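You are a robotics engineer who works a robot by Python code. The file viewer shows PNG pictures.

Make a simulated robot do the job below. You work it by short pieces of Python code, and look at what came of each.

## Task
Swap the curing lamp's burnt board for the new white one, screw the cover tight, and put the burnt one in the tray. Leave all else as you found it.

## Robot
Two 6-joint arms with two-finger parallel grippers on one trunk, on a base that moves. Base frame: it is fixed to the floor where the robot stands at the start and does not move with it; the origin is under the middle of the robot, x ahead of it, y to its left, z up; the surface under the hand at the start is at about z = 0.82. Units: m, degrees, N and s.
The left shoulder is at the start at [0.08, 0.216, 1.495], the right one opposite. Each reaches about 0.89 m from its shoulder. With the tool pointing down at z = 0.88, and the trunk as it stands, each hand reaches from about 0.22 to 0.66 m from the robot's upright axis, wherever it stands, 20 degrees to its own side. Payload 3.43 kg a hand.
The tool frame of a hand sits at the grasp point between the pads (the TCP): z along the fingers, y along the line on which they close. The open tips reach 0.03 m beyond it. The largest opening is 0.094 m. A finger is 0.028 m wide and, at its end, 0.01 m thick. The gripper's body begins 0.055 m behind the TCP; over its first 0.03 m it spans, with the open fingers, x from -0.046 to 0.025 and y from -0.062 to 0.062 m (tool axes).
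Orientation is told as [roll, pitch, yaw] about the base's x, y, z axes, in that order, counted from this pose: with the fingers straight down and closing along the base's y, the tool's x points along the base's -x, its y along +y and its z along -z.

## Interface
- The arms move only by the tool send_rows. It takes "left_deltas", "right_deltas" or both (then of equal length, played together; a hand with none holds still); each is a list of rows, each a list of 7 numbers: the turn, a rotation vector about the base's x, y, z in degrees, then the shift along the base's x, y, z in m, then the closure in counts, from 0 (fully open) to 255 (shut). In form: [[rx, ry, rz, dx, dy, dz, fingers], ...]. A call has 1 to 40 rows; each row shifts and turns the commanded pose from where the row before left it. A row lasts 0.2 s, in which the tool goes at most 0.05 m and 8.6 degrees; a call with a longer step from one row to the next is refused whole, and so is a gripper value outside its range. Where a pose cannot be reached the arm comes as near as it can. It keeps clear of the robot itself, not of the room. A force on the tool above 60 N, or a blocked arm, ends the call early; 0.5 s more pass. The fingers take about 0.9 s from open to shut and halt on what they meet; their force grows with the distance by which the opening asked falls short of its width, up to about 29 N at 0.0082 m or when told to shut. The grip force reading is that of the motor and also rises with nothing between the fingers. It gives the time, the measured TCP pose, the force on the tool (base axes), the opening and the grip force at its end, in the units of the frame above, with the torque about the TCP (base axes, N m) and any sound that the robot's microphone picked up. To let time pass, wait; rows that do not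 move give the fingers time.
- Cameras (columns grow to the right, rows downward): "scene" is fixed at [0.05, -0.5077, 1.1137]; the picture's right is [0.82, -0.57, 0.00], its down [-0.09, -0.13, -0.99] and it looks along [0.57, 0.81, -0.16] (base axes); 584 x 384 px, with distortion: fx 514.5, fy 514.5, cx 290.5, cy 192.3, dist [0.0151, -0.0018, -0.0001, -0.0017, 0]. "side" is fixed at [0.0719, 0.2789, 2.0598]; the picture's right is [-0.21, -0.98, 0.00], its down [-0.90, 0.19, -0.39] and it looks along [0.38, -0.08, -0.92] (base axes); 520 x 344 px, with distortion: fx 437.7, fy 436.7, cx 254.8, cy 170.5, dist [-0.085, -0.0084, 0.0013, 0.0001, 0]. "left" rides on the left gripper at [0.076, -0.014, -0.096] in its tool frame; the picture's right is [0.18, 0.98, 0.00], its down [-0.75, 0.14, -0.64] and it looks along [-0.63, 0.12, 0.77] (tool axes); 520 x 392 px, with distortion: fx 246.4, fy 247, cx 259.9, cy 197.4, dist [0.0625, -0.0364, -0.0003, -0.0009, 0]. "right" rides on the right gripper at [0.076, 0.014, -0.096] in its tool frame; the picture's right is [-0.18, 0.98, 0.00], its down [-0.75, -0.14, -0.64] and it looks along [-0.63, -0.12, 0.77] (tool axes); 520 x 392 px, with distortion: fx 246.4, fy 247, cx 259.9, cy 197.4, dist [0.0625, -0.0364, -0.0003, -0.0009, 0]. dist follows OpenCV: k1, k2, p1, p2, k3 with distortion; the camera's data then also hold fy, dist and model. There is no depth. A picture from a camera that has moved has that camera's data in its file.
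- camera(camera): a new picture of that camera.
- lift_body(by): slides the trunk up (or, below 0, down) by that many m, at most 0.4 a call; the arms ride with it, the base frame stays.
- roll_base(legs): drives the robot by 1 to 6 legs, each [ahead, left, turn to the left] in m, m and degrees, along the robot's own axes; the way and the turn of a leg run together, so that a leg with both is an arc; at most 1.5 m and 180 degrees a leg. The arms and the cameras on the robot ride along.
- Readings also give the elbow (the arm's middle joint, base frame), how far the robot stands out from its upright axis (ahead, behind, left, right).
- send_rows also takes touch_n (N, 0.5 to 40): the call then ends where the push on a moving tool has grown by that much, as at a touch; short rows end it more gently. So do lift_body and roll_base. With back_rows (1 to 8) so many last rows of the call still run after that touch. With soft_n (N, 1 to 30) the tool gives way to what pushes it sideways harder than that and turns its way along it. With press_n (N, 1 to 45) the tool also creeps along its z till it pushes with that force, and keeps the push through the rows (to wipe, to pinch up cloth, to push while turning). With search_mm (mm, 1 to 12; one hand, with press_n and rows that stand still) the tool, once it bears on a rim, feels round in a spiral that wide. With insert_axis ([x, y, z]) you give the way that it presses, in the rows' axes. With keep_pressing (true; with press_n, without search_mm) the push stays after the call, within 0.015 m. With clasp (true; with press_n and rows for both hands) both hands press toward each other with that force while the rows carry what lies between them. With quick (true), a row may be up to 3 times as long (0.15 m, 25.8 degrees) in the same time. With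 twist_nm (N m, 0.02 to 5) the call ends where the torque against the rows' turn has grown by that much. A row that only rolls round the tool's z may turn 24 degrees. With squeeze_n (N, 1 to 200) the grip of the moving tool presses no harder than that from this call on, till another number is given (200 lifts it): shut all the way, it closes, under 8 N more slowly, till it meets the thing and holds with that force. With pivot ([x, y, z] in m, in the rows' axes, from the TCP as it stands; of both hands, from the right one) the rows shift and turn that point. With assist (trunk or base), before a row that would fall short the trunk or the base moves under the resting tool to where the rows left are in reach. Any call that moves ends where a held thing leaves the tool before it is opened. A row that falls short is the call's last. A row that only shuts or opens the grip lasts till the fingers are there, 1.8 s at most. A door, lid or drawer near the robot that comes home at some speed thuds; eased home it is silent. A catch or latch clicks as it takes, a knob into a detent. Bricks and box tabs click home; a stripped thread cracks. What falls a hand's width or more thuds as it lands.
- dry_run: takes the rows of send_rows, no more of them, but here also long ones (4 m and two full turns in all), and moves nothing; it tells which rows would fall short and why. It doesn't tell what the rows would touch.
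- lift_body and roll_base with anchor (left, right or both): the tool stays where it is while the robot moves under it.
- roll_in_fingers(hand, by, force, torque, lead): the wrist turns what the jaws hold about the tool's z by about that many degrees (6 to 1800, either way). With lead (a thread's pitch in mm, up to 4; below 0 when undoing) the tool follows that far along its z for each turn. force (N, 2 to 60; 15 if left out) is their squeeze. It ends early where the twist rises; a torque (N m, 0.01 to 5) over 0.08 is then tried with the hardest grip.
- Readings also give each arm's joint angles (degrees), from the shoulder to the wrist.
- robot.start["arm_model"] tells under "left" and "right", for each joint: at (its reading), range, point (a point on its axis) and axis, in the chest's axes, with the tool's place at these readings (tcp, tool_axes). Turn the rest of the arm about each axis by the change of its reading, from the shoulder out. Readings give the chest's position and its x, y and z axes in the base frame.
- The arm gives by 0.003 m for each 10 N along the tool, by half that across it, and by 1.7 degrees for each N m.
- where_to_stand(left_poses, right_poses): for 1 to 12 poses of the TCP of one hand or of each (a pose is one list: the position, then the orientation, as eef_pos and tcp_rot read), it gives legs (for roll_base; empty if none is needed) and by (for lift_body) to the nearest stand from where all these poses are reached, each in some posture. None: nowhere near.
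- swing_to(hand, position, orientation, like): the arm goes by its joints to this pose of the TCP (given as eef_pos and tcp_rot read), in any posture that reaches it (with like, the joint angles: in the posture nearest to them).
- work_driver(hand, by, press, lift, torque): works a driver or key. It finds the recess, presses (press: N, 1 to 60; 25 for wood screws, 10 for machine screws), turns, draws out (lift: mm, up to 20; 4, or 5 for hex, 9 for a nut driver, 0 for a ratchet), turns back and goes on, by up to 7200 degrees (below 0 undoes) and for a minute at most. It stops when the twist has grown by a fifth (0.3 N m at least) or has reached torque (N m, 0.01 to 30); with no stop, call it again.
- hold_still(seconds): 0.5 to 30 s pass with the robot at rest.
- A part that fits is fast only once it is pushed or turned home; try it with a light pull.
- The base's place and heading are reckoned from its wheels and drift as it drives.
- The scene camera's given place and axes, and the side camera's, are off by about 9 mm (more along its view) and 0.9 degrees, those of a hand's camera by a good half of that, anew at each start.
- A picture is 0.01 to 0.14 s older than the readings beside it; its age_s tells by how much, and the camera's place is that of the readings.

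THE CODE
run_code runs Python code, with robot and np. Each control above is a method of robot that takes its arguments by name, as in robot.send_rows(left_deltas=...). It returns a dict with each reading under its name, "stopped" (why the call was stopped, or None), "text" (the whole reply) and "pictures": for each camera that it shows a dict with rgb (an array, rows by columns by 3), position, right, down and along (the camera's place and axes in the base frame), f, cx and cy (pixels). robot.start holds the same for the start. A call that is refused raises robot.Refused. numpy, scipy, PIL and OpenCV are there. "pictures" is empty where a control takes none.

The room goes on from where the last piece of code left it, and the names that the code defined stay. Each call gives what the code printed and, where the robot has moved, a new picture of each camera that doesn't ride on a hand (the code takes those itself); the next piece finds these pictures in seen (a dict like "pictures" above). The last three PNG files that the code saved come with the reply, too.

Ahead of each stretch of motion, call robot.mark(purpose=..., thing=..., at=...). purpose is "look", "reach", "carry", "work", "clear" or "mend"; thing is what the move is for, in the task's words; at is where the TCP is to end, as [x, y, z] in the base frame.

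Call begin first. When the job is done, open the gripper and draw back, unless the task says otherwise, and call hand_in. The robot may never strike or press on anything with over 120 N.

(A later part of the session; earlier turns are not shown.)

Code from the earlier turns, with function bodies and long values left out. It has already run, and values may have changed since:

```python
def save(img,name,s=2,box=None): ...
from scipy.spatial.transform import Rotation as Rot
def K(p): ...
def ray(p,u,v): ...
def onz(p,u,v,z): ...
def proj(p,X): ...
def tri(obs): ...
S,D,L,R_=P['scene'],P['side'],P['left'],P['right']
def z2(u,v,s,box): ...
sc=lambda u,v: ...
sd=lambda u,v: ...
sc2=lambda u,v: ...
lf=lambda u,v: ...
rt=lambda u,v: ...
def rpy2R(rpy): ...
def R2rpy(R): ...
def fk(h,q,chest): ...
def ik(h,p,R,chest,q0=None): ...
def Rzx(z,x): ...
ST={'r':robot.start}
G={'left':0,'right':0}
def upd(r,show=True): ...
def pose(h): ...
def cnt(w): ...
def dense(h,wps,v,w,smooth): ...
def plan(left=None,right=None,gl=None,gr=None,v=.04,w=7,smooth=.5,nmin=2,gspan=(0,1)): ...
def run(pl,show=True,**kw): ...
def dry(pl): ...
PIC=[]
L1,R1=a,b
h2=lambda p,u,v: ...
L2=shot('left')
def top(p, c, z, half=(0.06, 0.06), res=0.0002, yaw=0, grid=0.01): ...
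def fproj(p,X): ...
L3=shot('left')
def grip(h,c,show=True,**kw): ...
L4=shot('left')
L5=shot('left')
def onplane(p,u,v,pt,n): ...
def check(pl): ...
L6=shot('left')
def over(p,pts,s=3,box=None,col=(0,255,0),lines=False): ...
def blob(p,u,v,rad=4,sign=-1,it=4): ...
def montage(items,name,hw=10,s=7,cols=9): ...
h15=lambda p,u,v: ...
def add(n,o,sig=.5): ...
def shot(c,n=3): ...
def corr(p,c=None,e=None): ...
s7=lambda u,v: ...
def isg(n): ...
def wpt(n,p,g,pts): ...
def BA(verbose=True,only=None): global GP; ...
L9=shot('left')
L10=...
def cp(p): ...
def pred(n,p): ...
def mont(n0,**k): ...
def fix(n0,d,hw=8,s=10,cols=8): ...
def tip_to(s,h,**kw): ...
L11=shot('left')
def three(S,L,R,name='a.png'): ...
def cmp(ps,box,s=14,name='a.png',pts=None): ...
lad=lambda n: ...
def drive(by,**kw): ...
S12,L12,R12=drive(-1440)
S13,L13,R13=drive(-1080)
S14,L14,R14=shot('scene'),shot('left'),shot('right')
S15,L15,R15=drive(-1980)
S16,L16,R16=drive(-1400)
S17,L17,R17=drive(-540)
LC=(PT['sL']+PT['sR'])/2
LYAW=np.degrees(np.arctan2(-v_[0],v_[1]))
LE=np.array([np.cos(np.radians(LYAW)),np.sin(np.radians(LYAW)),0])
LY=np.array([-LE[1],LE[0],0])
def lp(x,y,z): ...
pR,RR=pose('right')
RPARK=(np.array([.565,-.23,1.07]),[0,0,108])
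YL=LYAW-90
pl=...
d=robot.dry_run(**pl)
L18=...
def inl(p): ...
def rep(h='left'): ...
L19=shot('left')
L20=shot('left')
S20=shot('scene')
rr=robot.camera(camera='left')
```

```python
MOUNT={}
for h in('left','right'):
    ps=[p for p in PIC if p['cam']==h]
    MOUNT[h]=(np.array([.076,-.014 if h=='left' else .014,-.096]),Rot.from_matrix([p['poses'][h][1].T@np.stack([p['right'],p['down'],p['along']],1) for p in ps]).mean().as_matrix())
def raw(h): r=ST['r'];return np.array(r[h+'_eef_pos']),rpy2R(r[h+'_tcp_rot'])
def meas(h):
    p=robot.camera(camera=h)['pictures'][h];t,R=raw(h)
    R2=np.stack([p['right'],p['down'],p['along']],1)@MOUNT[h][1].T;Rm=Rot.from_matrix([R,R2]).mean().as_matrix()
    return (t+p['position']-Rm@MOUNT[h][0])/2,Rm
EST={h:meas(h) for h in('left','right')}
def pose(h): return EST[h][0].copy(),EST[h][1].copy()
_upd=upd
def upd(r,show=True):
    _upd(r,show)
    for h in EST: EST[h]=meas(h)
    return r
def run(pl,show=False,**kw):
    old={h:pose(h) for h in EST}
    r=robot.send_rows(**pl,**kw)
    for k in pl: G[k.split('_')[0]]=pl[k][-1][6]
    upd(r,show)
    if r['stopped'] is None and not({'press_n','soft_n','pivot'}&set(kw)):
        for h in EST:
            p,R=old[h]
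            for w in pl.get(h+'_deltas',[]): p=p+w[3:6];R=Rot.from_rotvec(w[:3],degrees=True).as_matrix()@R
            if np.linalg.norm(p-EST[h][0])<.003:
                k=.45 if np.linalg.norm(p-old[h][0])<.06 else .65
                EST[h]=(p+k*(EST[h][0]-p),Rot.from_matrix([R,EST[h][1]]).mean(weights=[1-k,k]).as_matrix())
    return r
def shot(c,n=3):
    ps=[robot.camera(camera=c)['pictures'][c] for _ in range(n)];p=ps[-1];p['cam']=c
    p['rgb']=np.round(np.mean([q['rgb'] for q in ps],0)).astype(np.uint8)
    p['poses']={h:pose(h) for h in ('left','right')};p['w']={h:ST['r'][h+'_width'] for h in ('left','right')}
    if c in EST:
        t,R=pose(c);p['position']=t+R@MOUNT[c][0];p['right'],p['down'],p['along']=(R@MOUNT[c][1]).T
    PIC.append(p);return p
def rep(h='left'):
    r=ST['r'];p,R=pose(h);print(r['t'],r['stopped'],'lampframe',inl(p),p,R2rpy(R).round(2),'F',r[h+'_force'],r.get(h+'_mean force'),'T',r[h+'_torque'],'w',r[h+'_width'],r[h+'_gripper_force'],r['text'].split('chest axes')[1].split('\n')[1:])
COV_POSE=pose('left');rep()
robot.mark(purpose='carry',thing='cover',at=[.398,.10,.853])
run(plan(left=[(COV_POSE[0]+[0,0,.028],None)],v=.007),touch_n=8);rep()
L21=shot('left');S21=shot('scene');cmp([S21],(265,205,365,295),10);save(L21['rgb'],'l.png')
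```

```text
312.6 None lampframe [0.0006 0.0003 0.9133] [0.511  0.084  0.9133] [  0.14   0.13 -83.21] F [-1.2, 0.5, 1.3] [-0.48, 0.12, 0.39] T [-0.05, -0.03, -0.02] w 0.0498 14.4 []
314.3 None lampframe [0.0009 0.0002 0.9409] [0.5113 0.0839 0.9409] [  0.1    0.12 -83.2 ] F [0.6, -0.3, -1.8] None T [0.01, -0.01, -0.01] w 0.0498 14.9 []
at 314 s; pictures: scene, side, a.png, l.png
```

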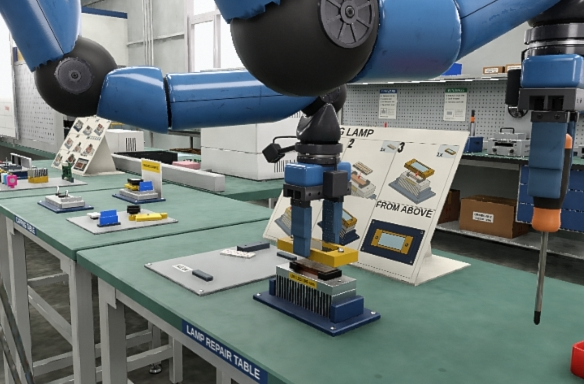

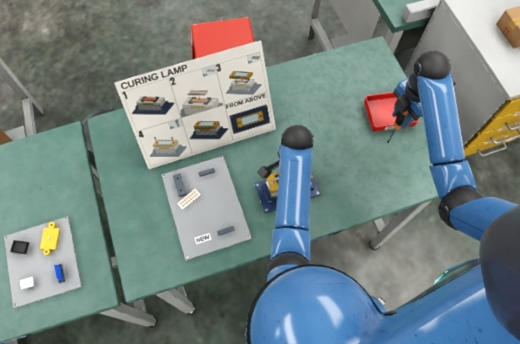

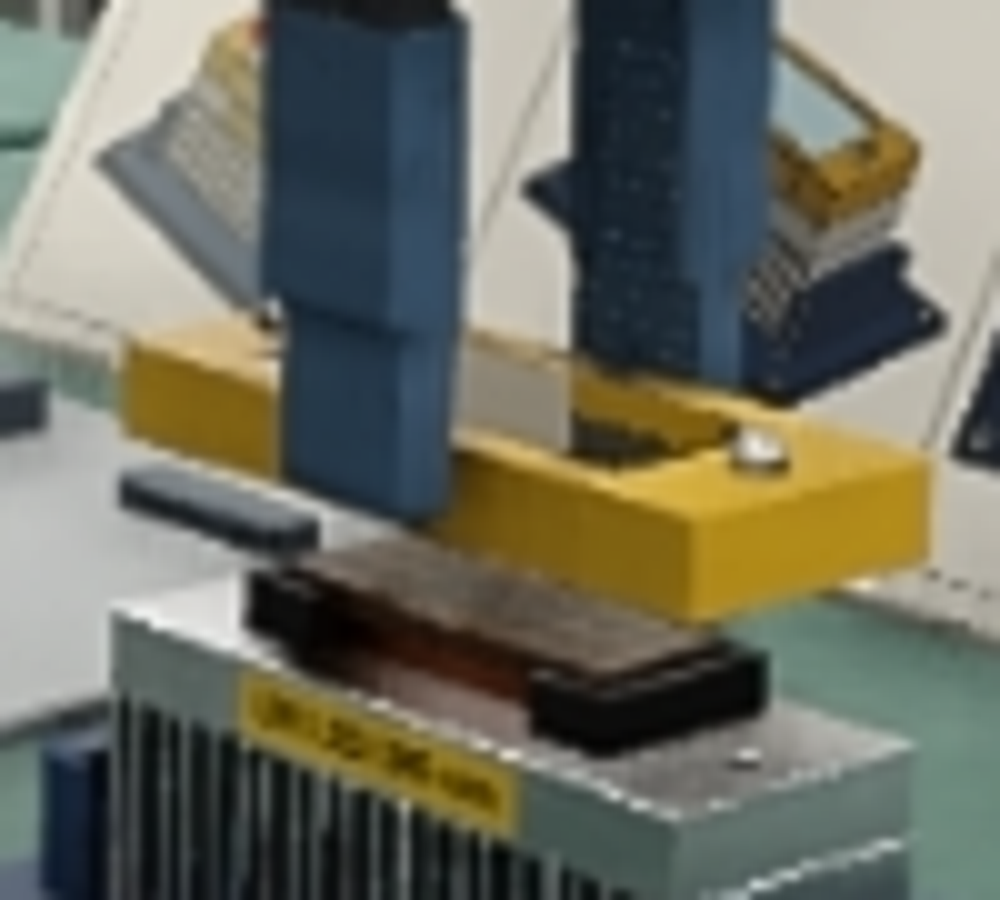

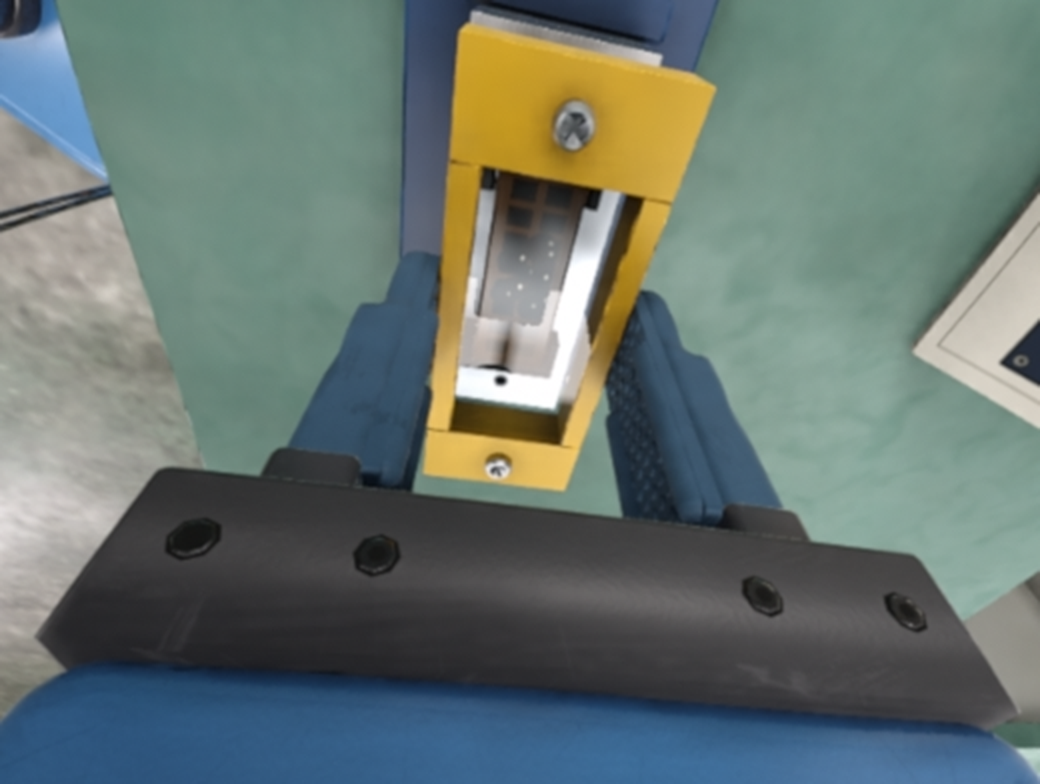

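```python
p0,_=pose('left');CP=lp(-.112,.005,.8538)
robot.mark(purpose='carry',thing='cover',at=list(CP))
run(plan(left=[(lp(-.075,.004,.941),None),(CP+[0,0,.06],None),(CP+[0,0,.012],None)],v=.025));rep()
run(plan(left=[(CP+[0,0,-.002],None)],v=.003),touch_n=3);rep()
L22=shot('left');S22=shot('scene');cmp([S22],(195,260,315,350),9);save(L22['rgb'],'l.png')
```

```text
316.5 None lampframe [-0.1124  0.0048  0.8652] [0.3983 0.0746 0.8652] [  0.11   0.12 -83.18] F [0.1, 0.0, -1.6] None T [-0.02, 0.0, -0.02] w 0.0498 14.3 []
318.3 stopped in row 7 (left hand): the force on the tool changed by as much as was asked; the commanded pose now lies on the row's line, as far along as the tool got lampframe [-0.1112  0.0052  0.8553] [0.3995 0.0752 0.8553] [  0.02   0.13 -83.18] F [0.3, -0.1, -1.2] None T [0.0, 0.01, 0.0] w 0.0498 14.4 ["stopped in row 7 (left hand): the force on the tool changed by as much as was asked; the commanded pose now lies on the row's line, as far along as the tool got"]
at 318 s; pictures: scene, side, a.png, l.png
```

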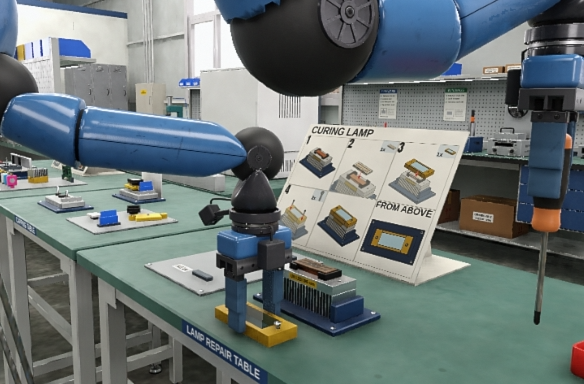

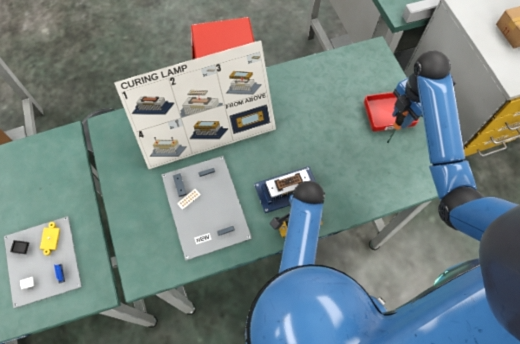

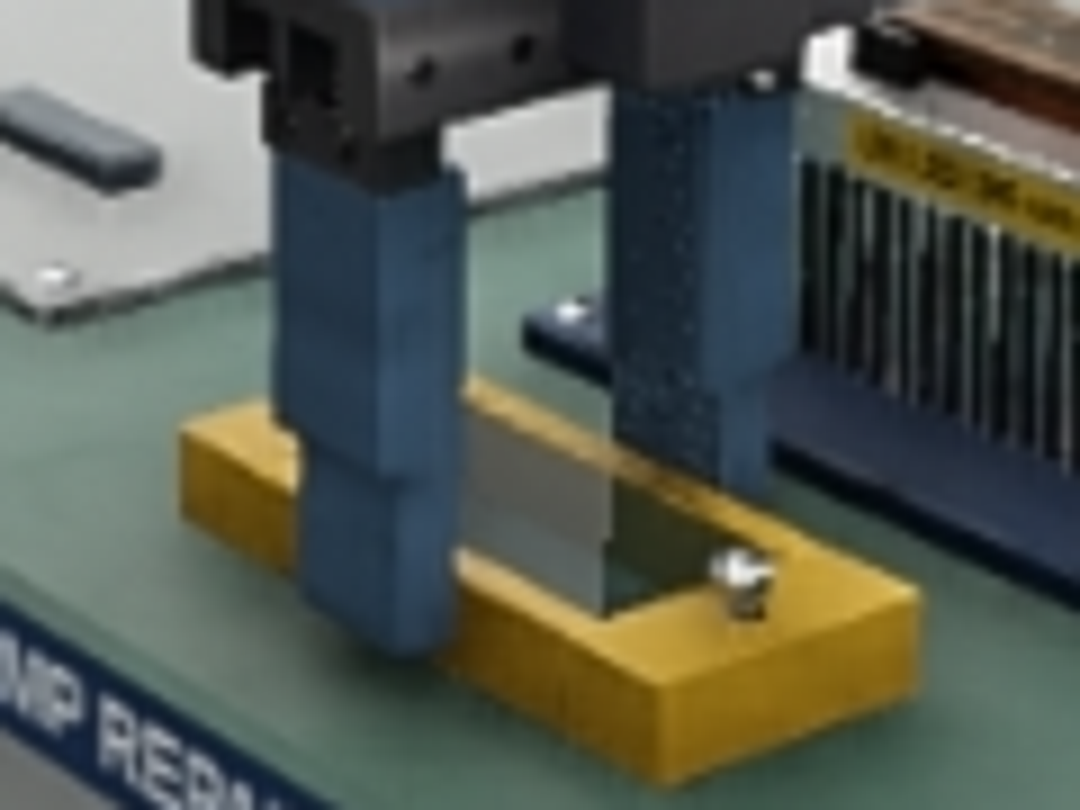

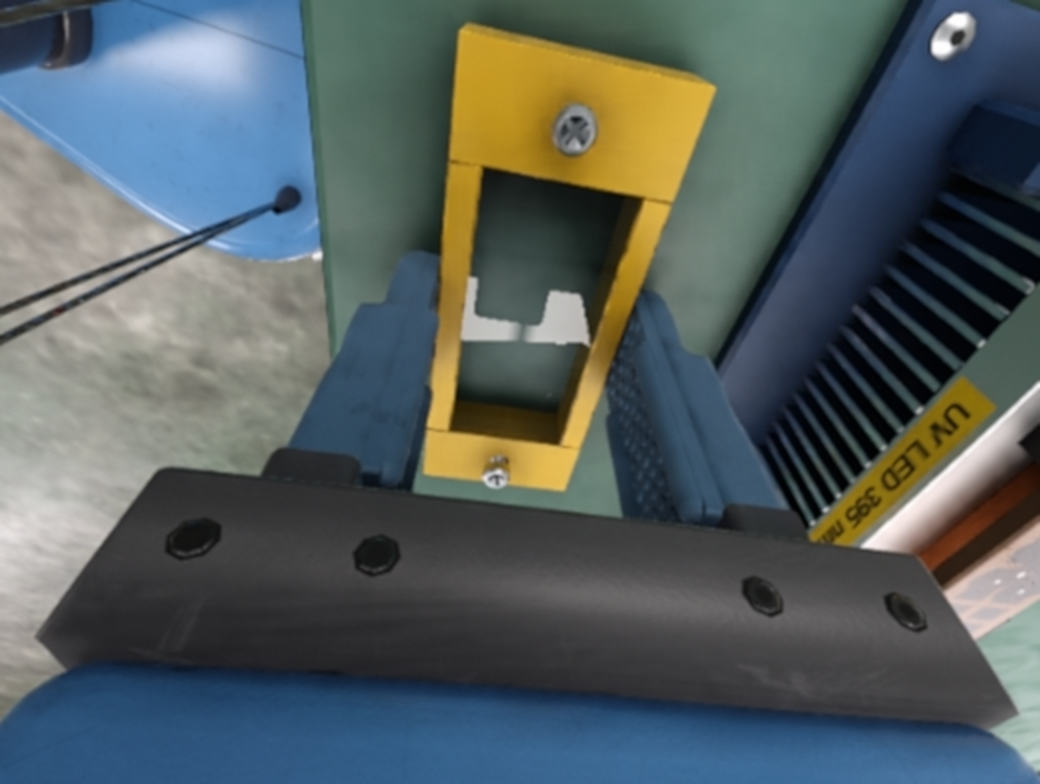

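```python
robot.mark(purpose='clear',thing='cover',at=list(CP+[0,0,.08]))
run({'left_deltas':[[0,0,0,0,0,-.0008,255],[0,0,0,0,0,0,cnt(.064)]]});rep();CP_POSE=pose('left');L23=shot('left')
robot.mark(purpose='reach',thing='burnt board',at=list(lp(0,0,.913)))
run(plan(left=[(CP_POSE[0]+[0,0,.075],None),(lp(-.07,0,.95),None),(lp(0,0,.945),[0,0,YL])],v=.03,gl=cnt(.04),gspan=(.35,1)));rep()
L24=shot('left');S24=shot('scene');cmp([S24],(265,215,365,305),12,pts=[lp(x,y,z) for x,y in((-.0125,-.035),(-.0125,0),(.0125,-.035),(-.0125,.035)) for z in(.89,.885,.88)]);save(L24['rgb'],'l.png');save(top(cp(L24),LC,.890,(.035,.08),res=.000125,yaw=LYAW),'c.png',1)
```

```text
319.3 None lampframe [-0.112   0.0048  0.8542] [0.3987 0.0746 0.8542] [  0.01   0.13 -83.17] F [0.2, -0.1, 0.7] None T [0.02, -0.01, -0.01] w 0.0649 0.0 []
321.4 None lampframe [0.0002 0.0001 0.9448] [0.5106 0.0837 0.9448] [  0.05  -0.23 -83.05] F [-0.6, -0.8, 0.2] None T [0.02, -0.02, -0.01] w 0.0406 0.0 []
at 321 s; pictures: scene, side, a.png, l.png, c.png
```

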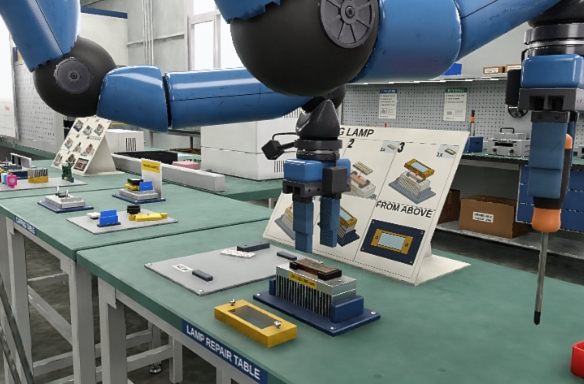

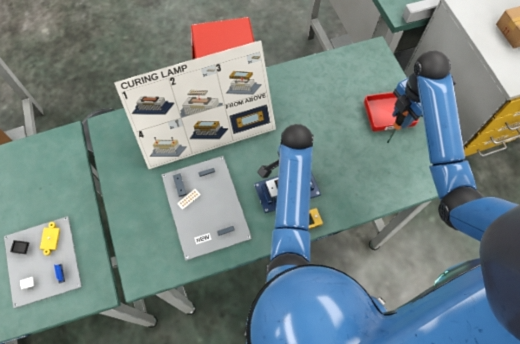

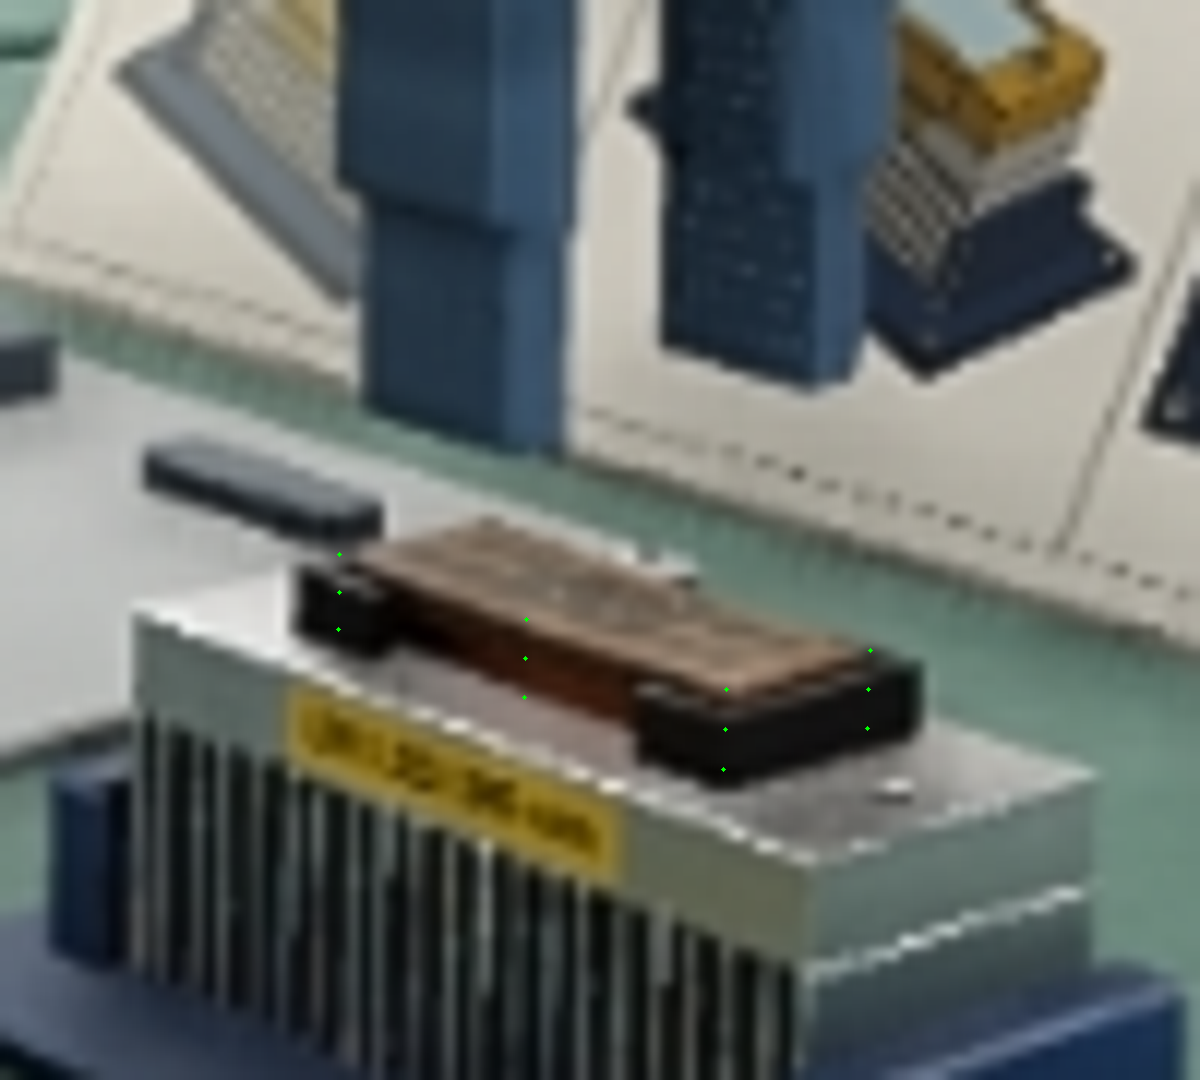

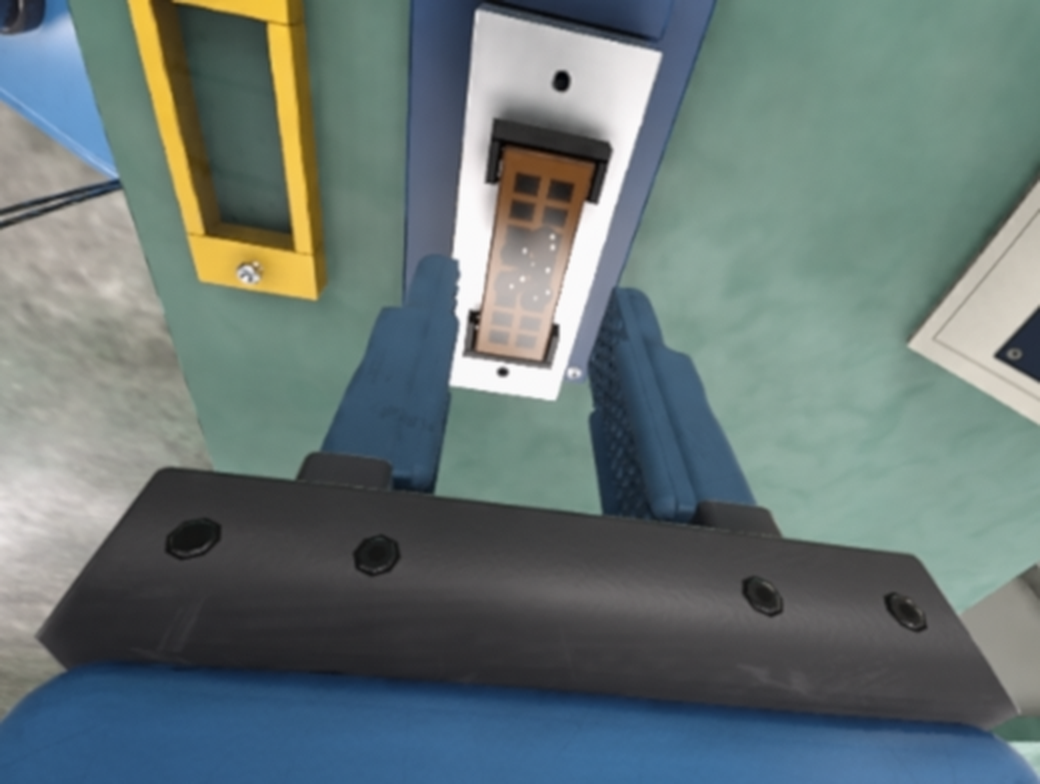

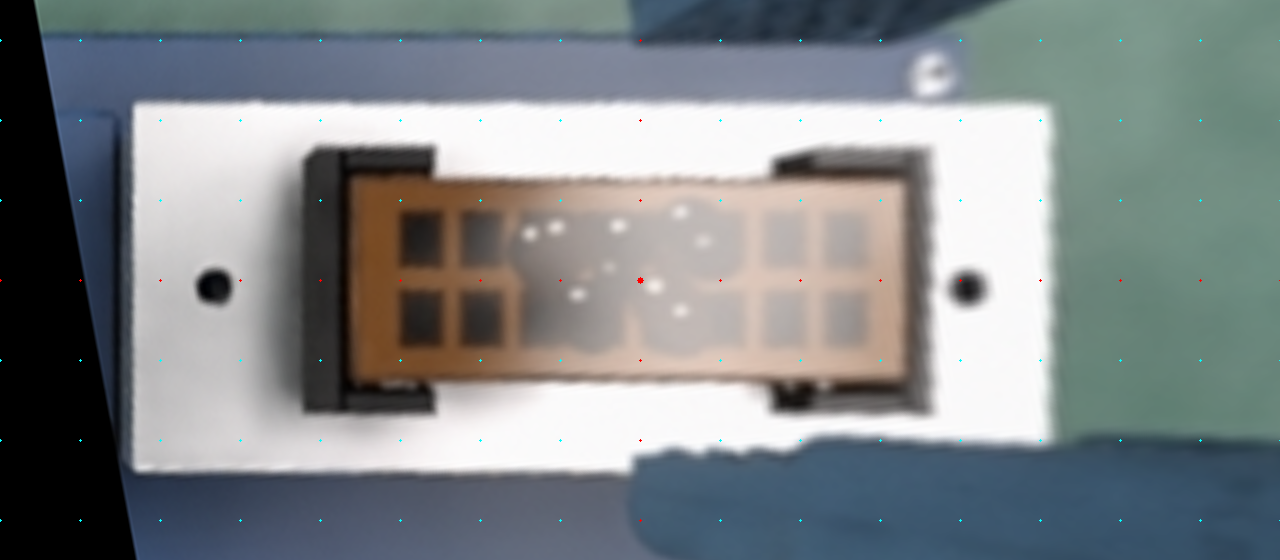

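```python
robot.mark(purpose='reach',thing='burnt board',at=list(lp(0,0,.9145)))
run(plan(left=[(lp(0,0,.9145),[0,0,YL])],v=.012,gl=cnt(.035)));rep();L25=shot('left')
grip('left',255,False,squeeze_n=10);rep();L26=shot('left');OLD_POSE=pose('left');S26=shot('scene')
robot.mark(purpose='carry',thing='burnt board',at=[.48,-.07,.851])
run(plan(left=[(OLD_POSE[0]+[0,0,.025],None)],v=.007),touch_n=6);rep();L27=shot('left');S27=shot('scene')
cmp([S26,S27],(275,225,355,295),9);cmp([L25,L26,L27],(195,30,345,260),3.4,'l.png')
```

```text
322.9 None lampframe [-0.0002  0.0001  0.9149] [0.5102 0.0837 0.9149] [  0.13   0.07 -82.83] F [-1.0, 0.2, -0.5] None T [-0.01, -0.01, -0.04] w 0.0346 0.1 []
324.2 None lampframe [-0.0002  0.0001  0.915 ] [0.5102 0.0837 0.915 ] [  0.17   0.09 -82.74] F [-0.6, 0.7, 1.7] [-0.22, 0.04, 0.31] T [-0.01, 0.03, -0.01] w 0.0256 8.3 []
326.0 None lampframe [-0.0001  0.0004  0.9397] [0.5103 0.084  0.9397] [  0.19   0.13 -82.69] F [-0.1, -0.9, -0.9] None T [0.0, -0.01, -0.02] w 0.0256 8.1 []
at 326 s; pictures: scene, side, a.png, l.png
```

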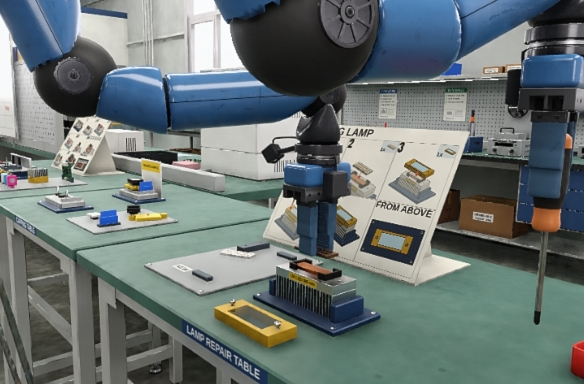

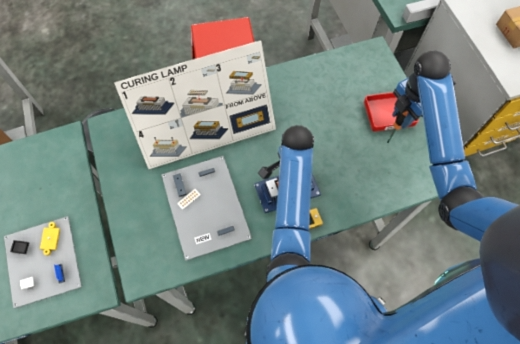

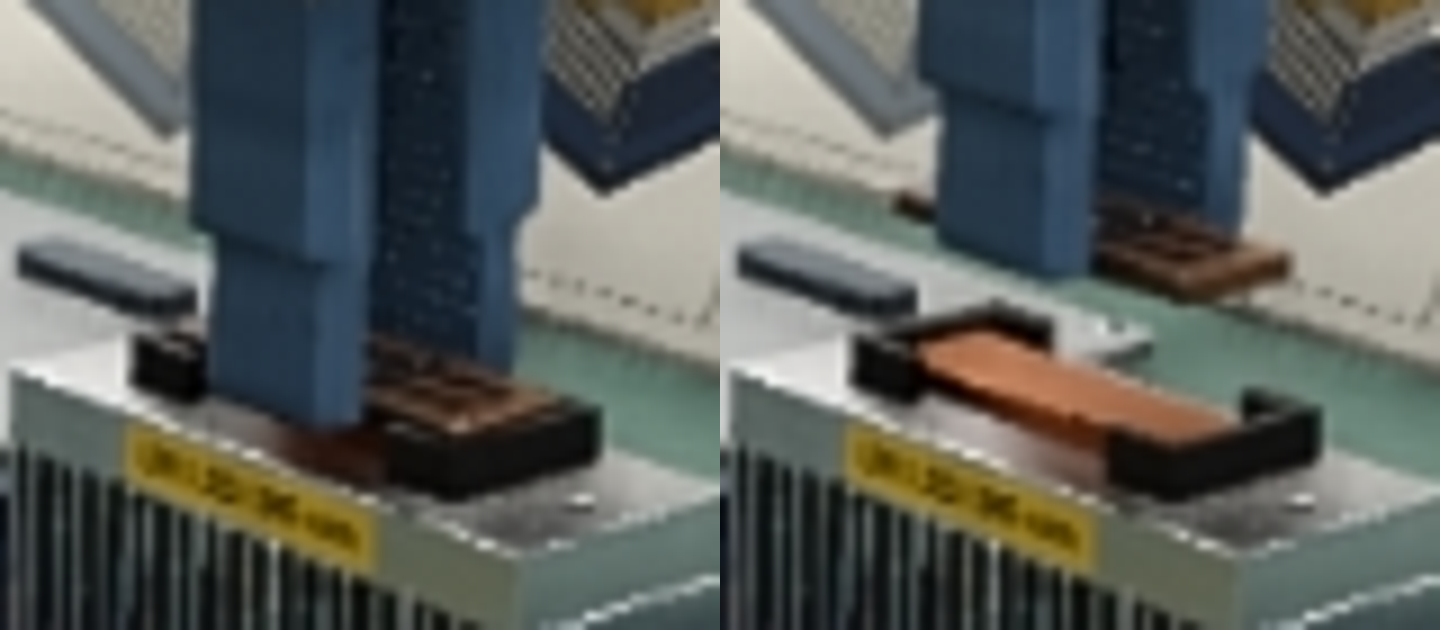

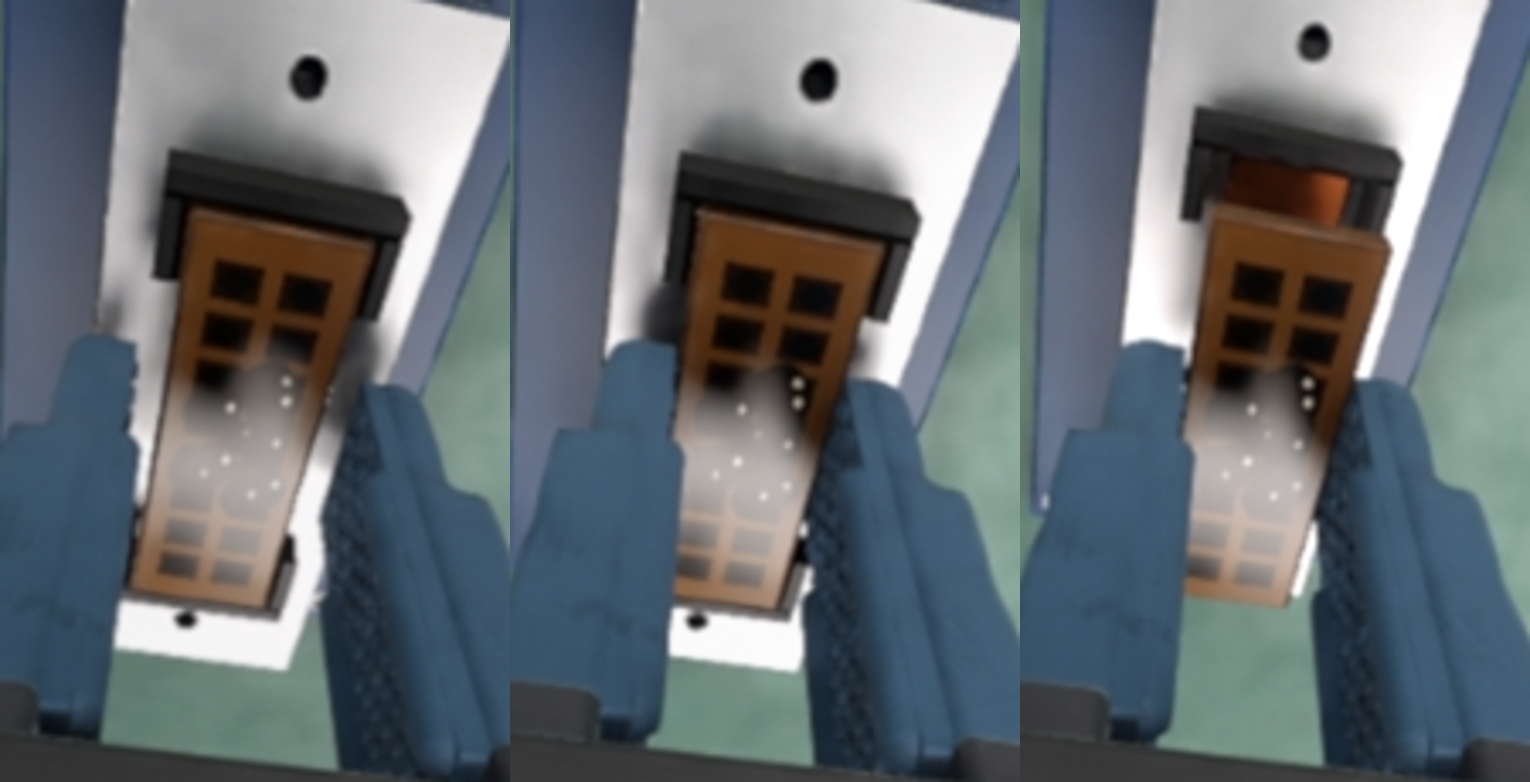

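```python
BP=np.array([.46,-.08,.850])
pl=plan(left=[([.475,-.04,.94],None),(BP+[0,0,.05],None),(BP+[0,0,.009],None)],v=.03);d=robot.dry_run(**pl);print(d['text'])
robot.mark(purpose='carry',thing='burnt board',at=list(BP))
run(pl);rep()
run(plan(left=[(BP+[0,0,-.002],None)],v=.0025),touch_n=2.5);rep()
L28=shot('left');S28=shot('scene');cmp([S28],(310,270,420,360),9);save(L28['rgb'],'l.png')
```

```text
every row is in reach
328.5 None lampframe [-0.0706 -0.1564  0.8589] [ 0.4596 -0.0802  0.8589] [  0.18   0.17 -82.68] F [-0.1, -0.1, 0.3] None T [0.01, -0.01, -0.01] w 0.0256 8.0 []
330.4 stopped in row 7 (left hand): the force on the tool changed by as much as was asked; the commanded pose now lies on the row's line, as far along as the tool got lampframe [-0.0697 -0.157   0.8512] [ 0.4605 -0.0807  0.8512] [  0.2    0.18 -82.65] F [-0.5, 0.5, -0.3] None T [0.0, 0.0, 0.02] w 0.0256 8.2 ["stopped in row 7 (left hand): the force on the tool changed by as much as was asked; the commanded pose now lies on the row's line, as far along as the tool got"]
at 330 s; pictures: scene, side, a.png, l.png
```

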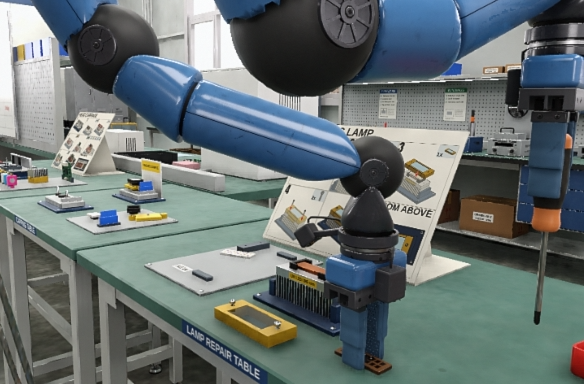

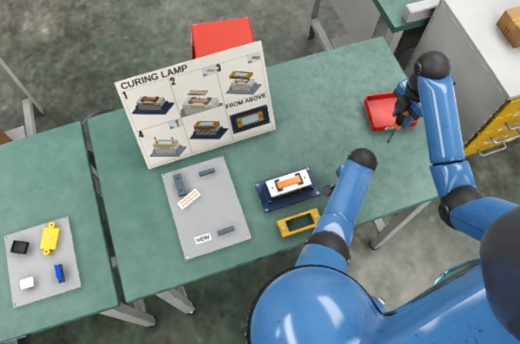

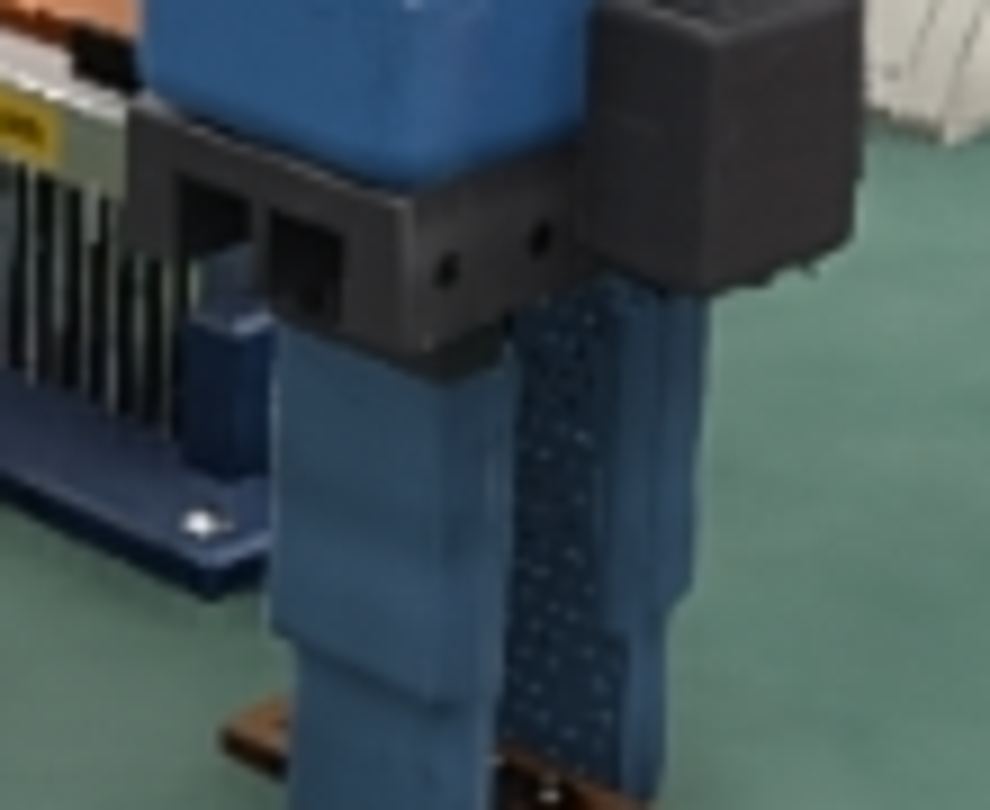

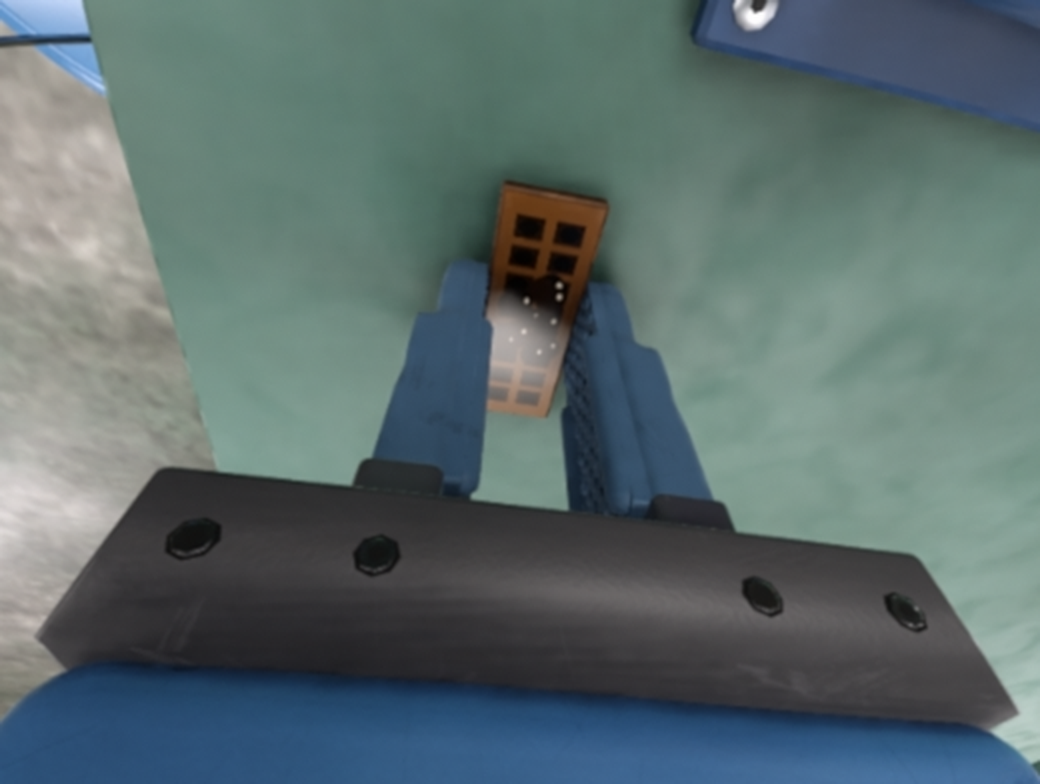

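```python
BP_POSE=pose('left')
robot.mark(purpose='clear',thing='burnt board',at=list(BP+[0,0,.09]))
grip('left',cnt(.04),False)
NB=np.array([.540,.379,0]);NYAW=30.5
def bp(x,y,z): a=np.radians(NYAW);return np.array([NB[0]+x*np.cos(a)-y*np.sin(a),NB[1]+x*np.sin(a)+y*np.cos(a),z])
robot.mark(purpose='reach',thing='new white board',at=list(bp(0,-.029,.855)))
run(plan(left=[(BP_POSE[0]+[0,0,.06],None),([.475,-.03,.945],None),(lp(0,0,.945),[0,0,YL])],v=.035));rep();L29=shot('left')
run(plan(left=[(bp(0,-.06,.93),[0,0,NYAW-90]),(bp(0,-.029,.89),None)],v=.035,gl=cnt(.032)));rep();L30=shot('left');S30=shot('scene')
save(top(cp(L29),LC,.8875,(.03,.07),res=.0001,yaw=LYAW),'c.png',1)
save(top(cp(L30),NB,.827,(.05,.06),res=.0001,yaw=NYAW),'b.png',1);save(L30['rgb'],'l.png')
```

```text
333.4 None lampframe [0.0004 0.0002 0.9445] [0.5108 0.0839 0.9445] [  0.1   -0.07 -83.16] F [-0.8, -0.4, 0.1] None T [0.04, 0.03, -0.01] w 0.0405 0.0 []
336.2 None lampframe [0.0773 0.2637 0.8899] [0.5548 0.3547 0.8899] [ -0.27  -0.11 -59.56] F [0.7, -0.4, 0.4] None T [0.0, 0.02, 0.01] w 0.0317 0.1 []
at 336 s; pictures: scene, side, c.png, b.png, l.png
```

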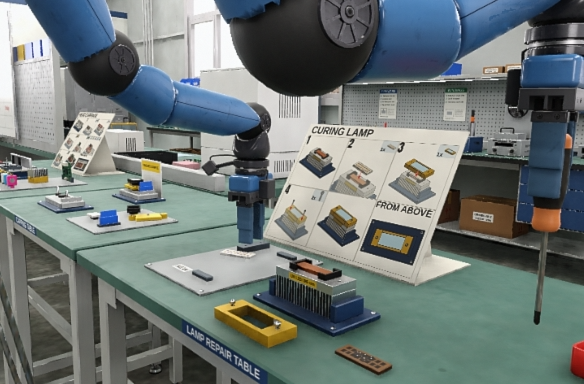

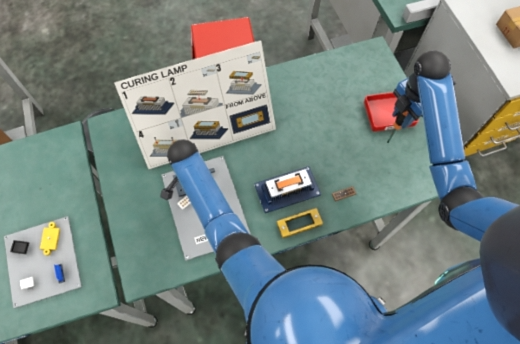

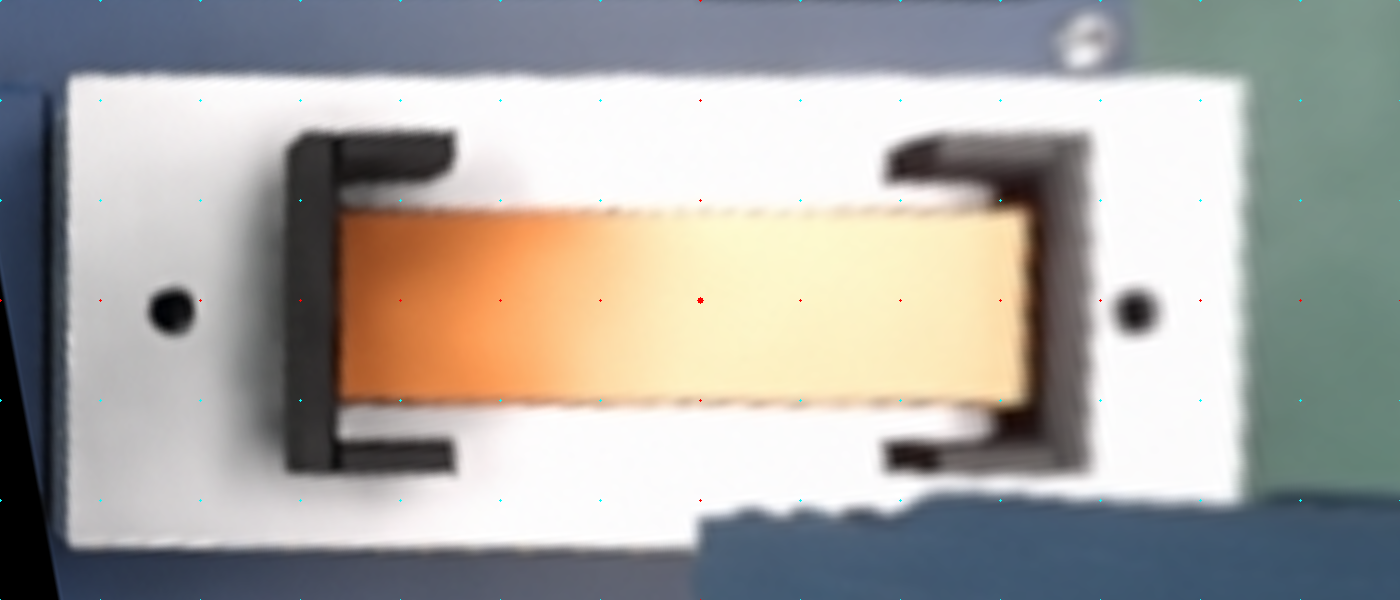

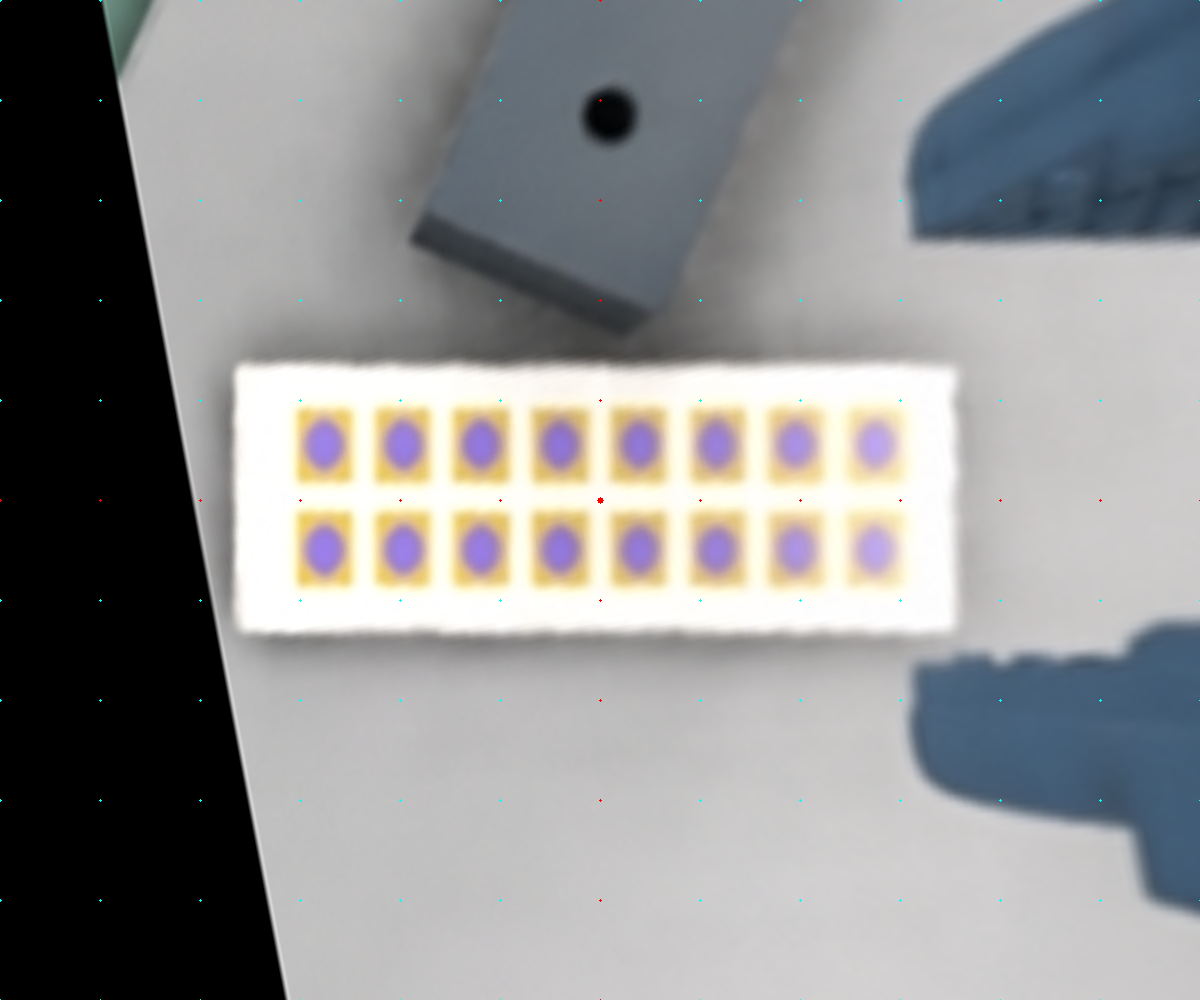

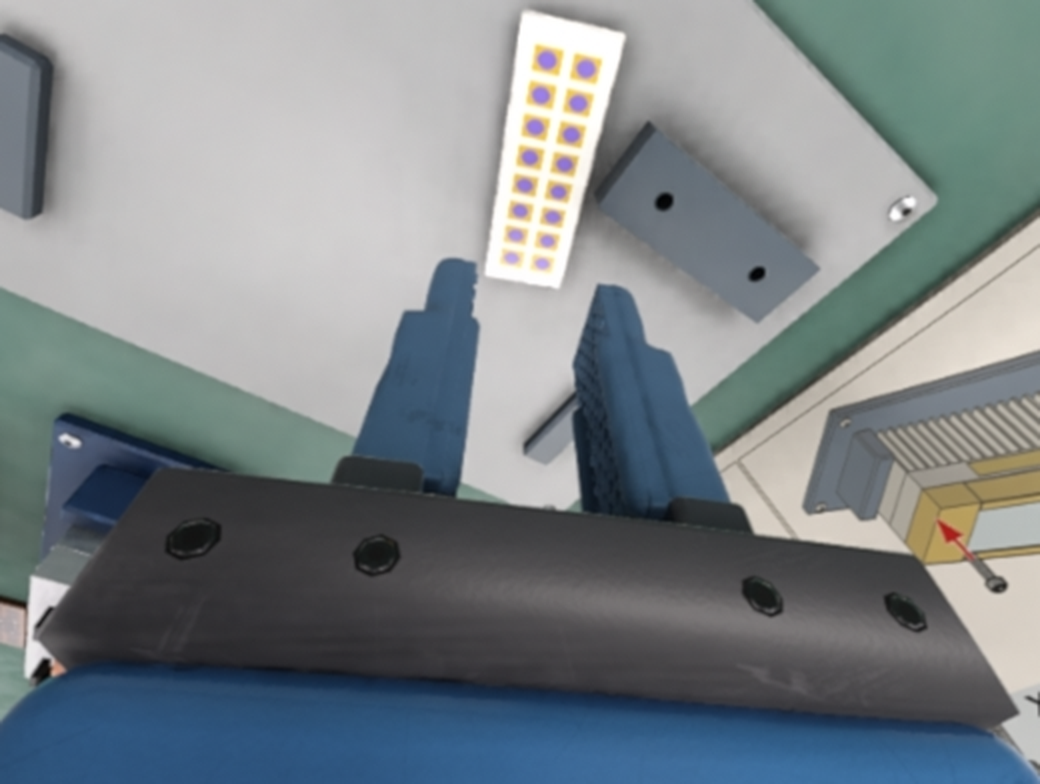

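```python
robot.mark(purpose='reach',thing='new white board',at=list(bp(0,-.026,.855)))
run(plan(left=[(bp(0,-.026,.863),[0,0,NYAW-90])],v=.012));rep()
run(plan(left=[(pose('left')[0]+[0,0,-.011],None)],v=.002),touch_n=2.5);rep()
L31=shot('left');save(top(cp(L31),NB,.829,(.05,.06),res=.0001,yaw=NYAW),'b.png',1)
```

```text
337.7 None lampframe [0.0759 0.2648 0.863 ] [0.5533 0.3557 0.863 ] [  0.02   0.07 -59.59] F [-0.3, -0.4, -0.5] None T [0.01, 0.0, 0.0] w 0.0317 0.1 []
339.6 stopped in row 7 (left hand): the force on the tool changed by as much as was asked; the commanded pose now lies on the row's line, as far along as the tool got lampframe [0.0755 0.2634 0.8556] [0.5531 0.3543 0.8556] [ -0.03   0.16 -59.67] F [-0.2, 0.1, 1.0] None T [0.04, 0.03, 0.0] w 0.0317 0.8 ["stopped in row 7 (left hand): the force on the tool changed by as much as was asked; the commanded pose now lies on the row's line, as far along as the tool got"]
at 340 s; pictures: scene, side, b.png
```

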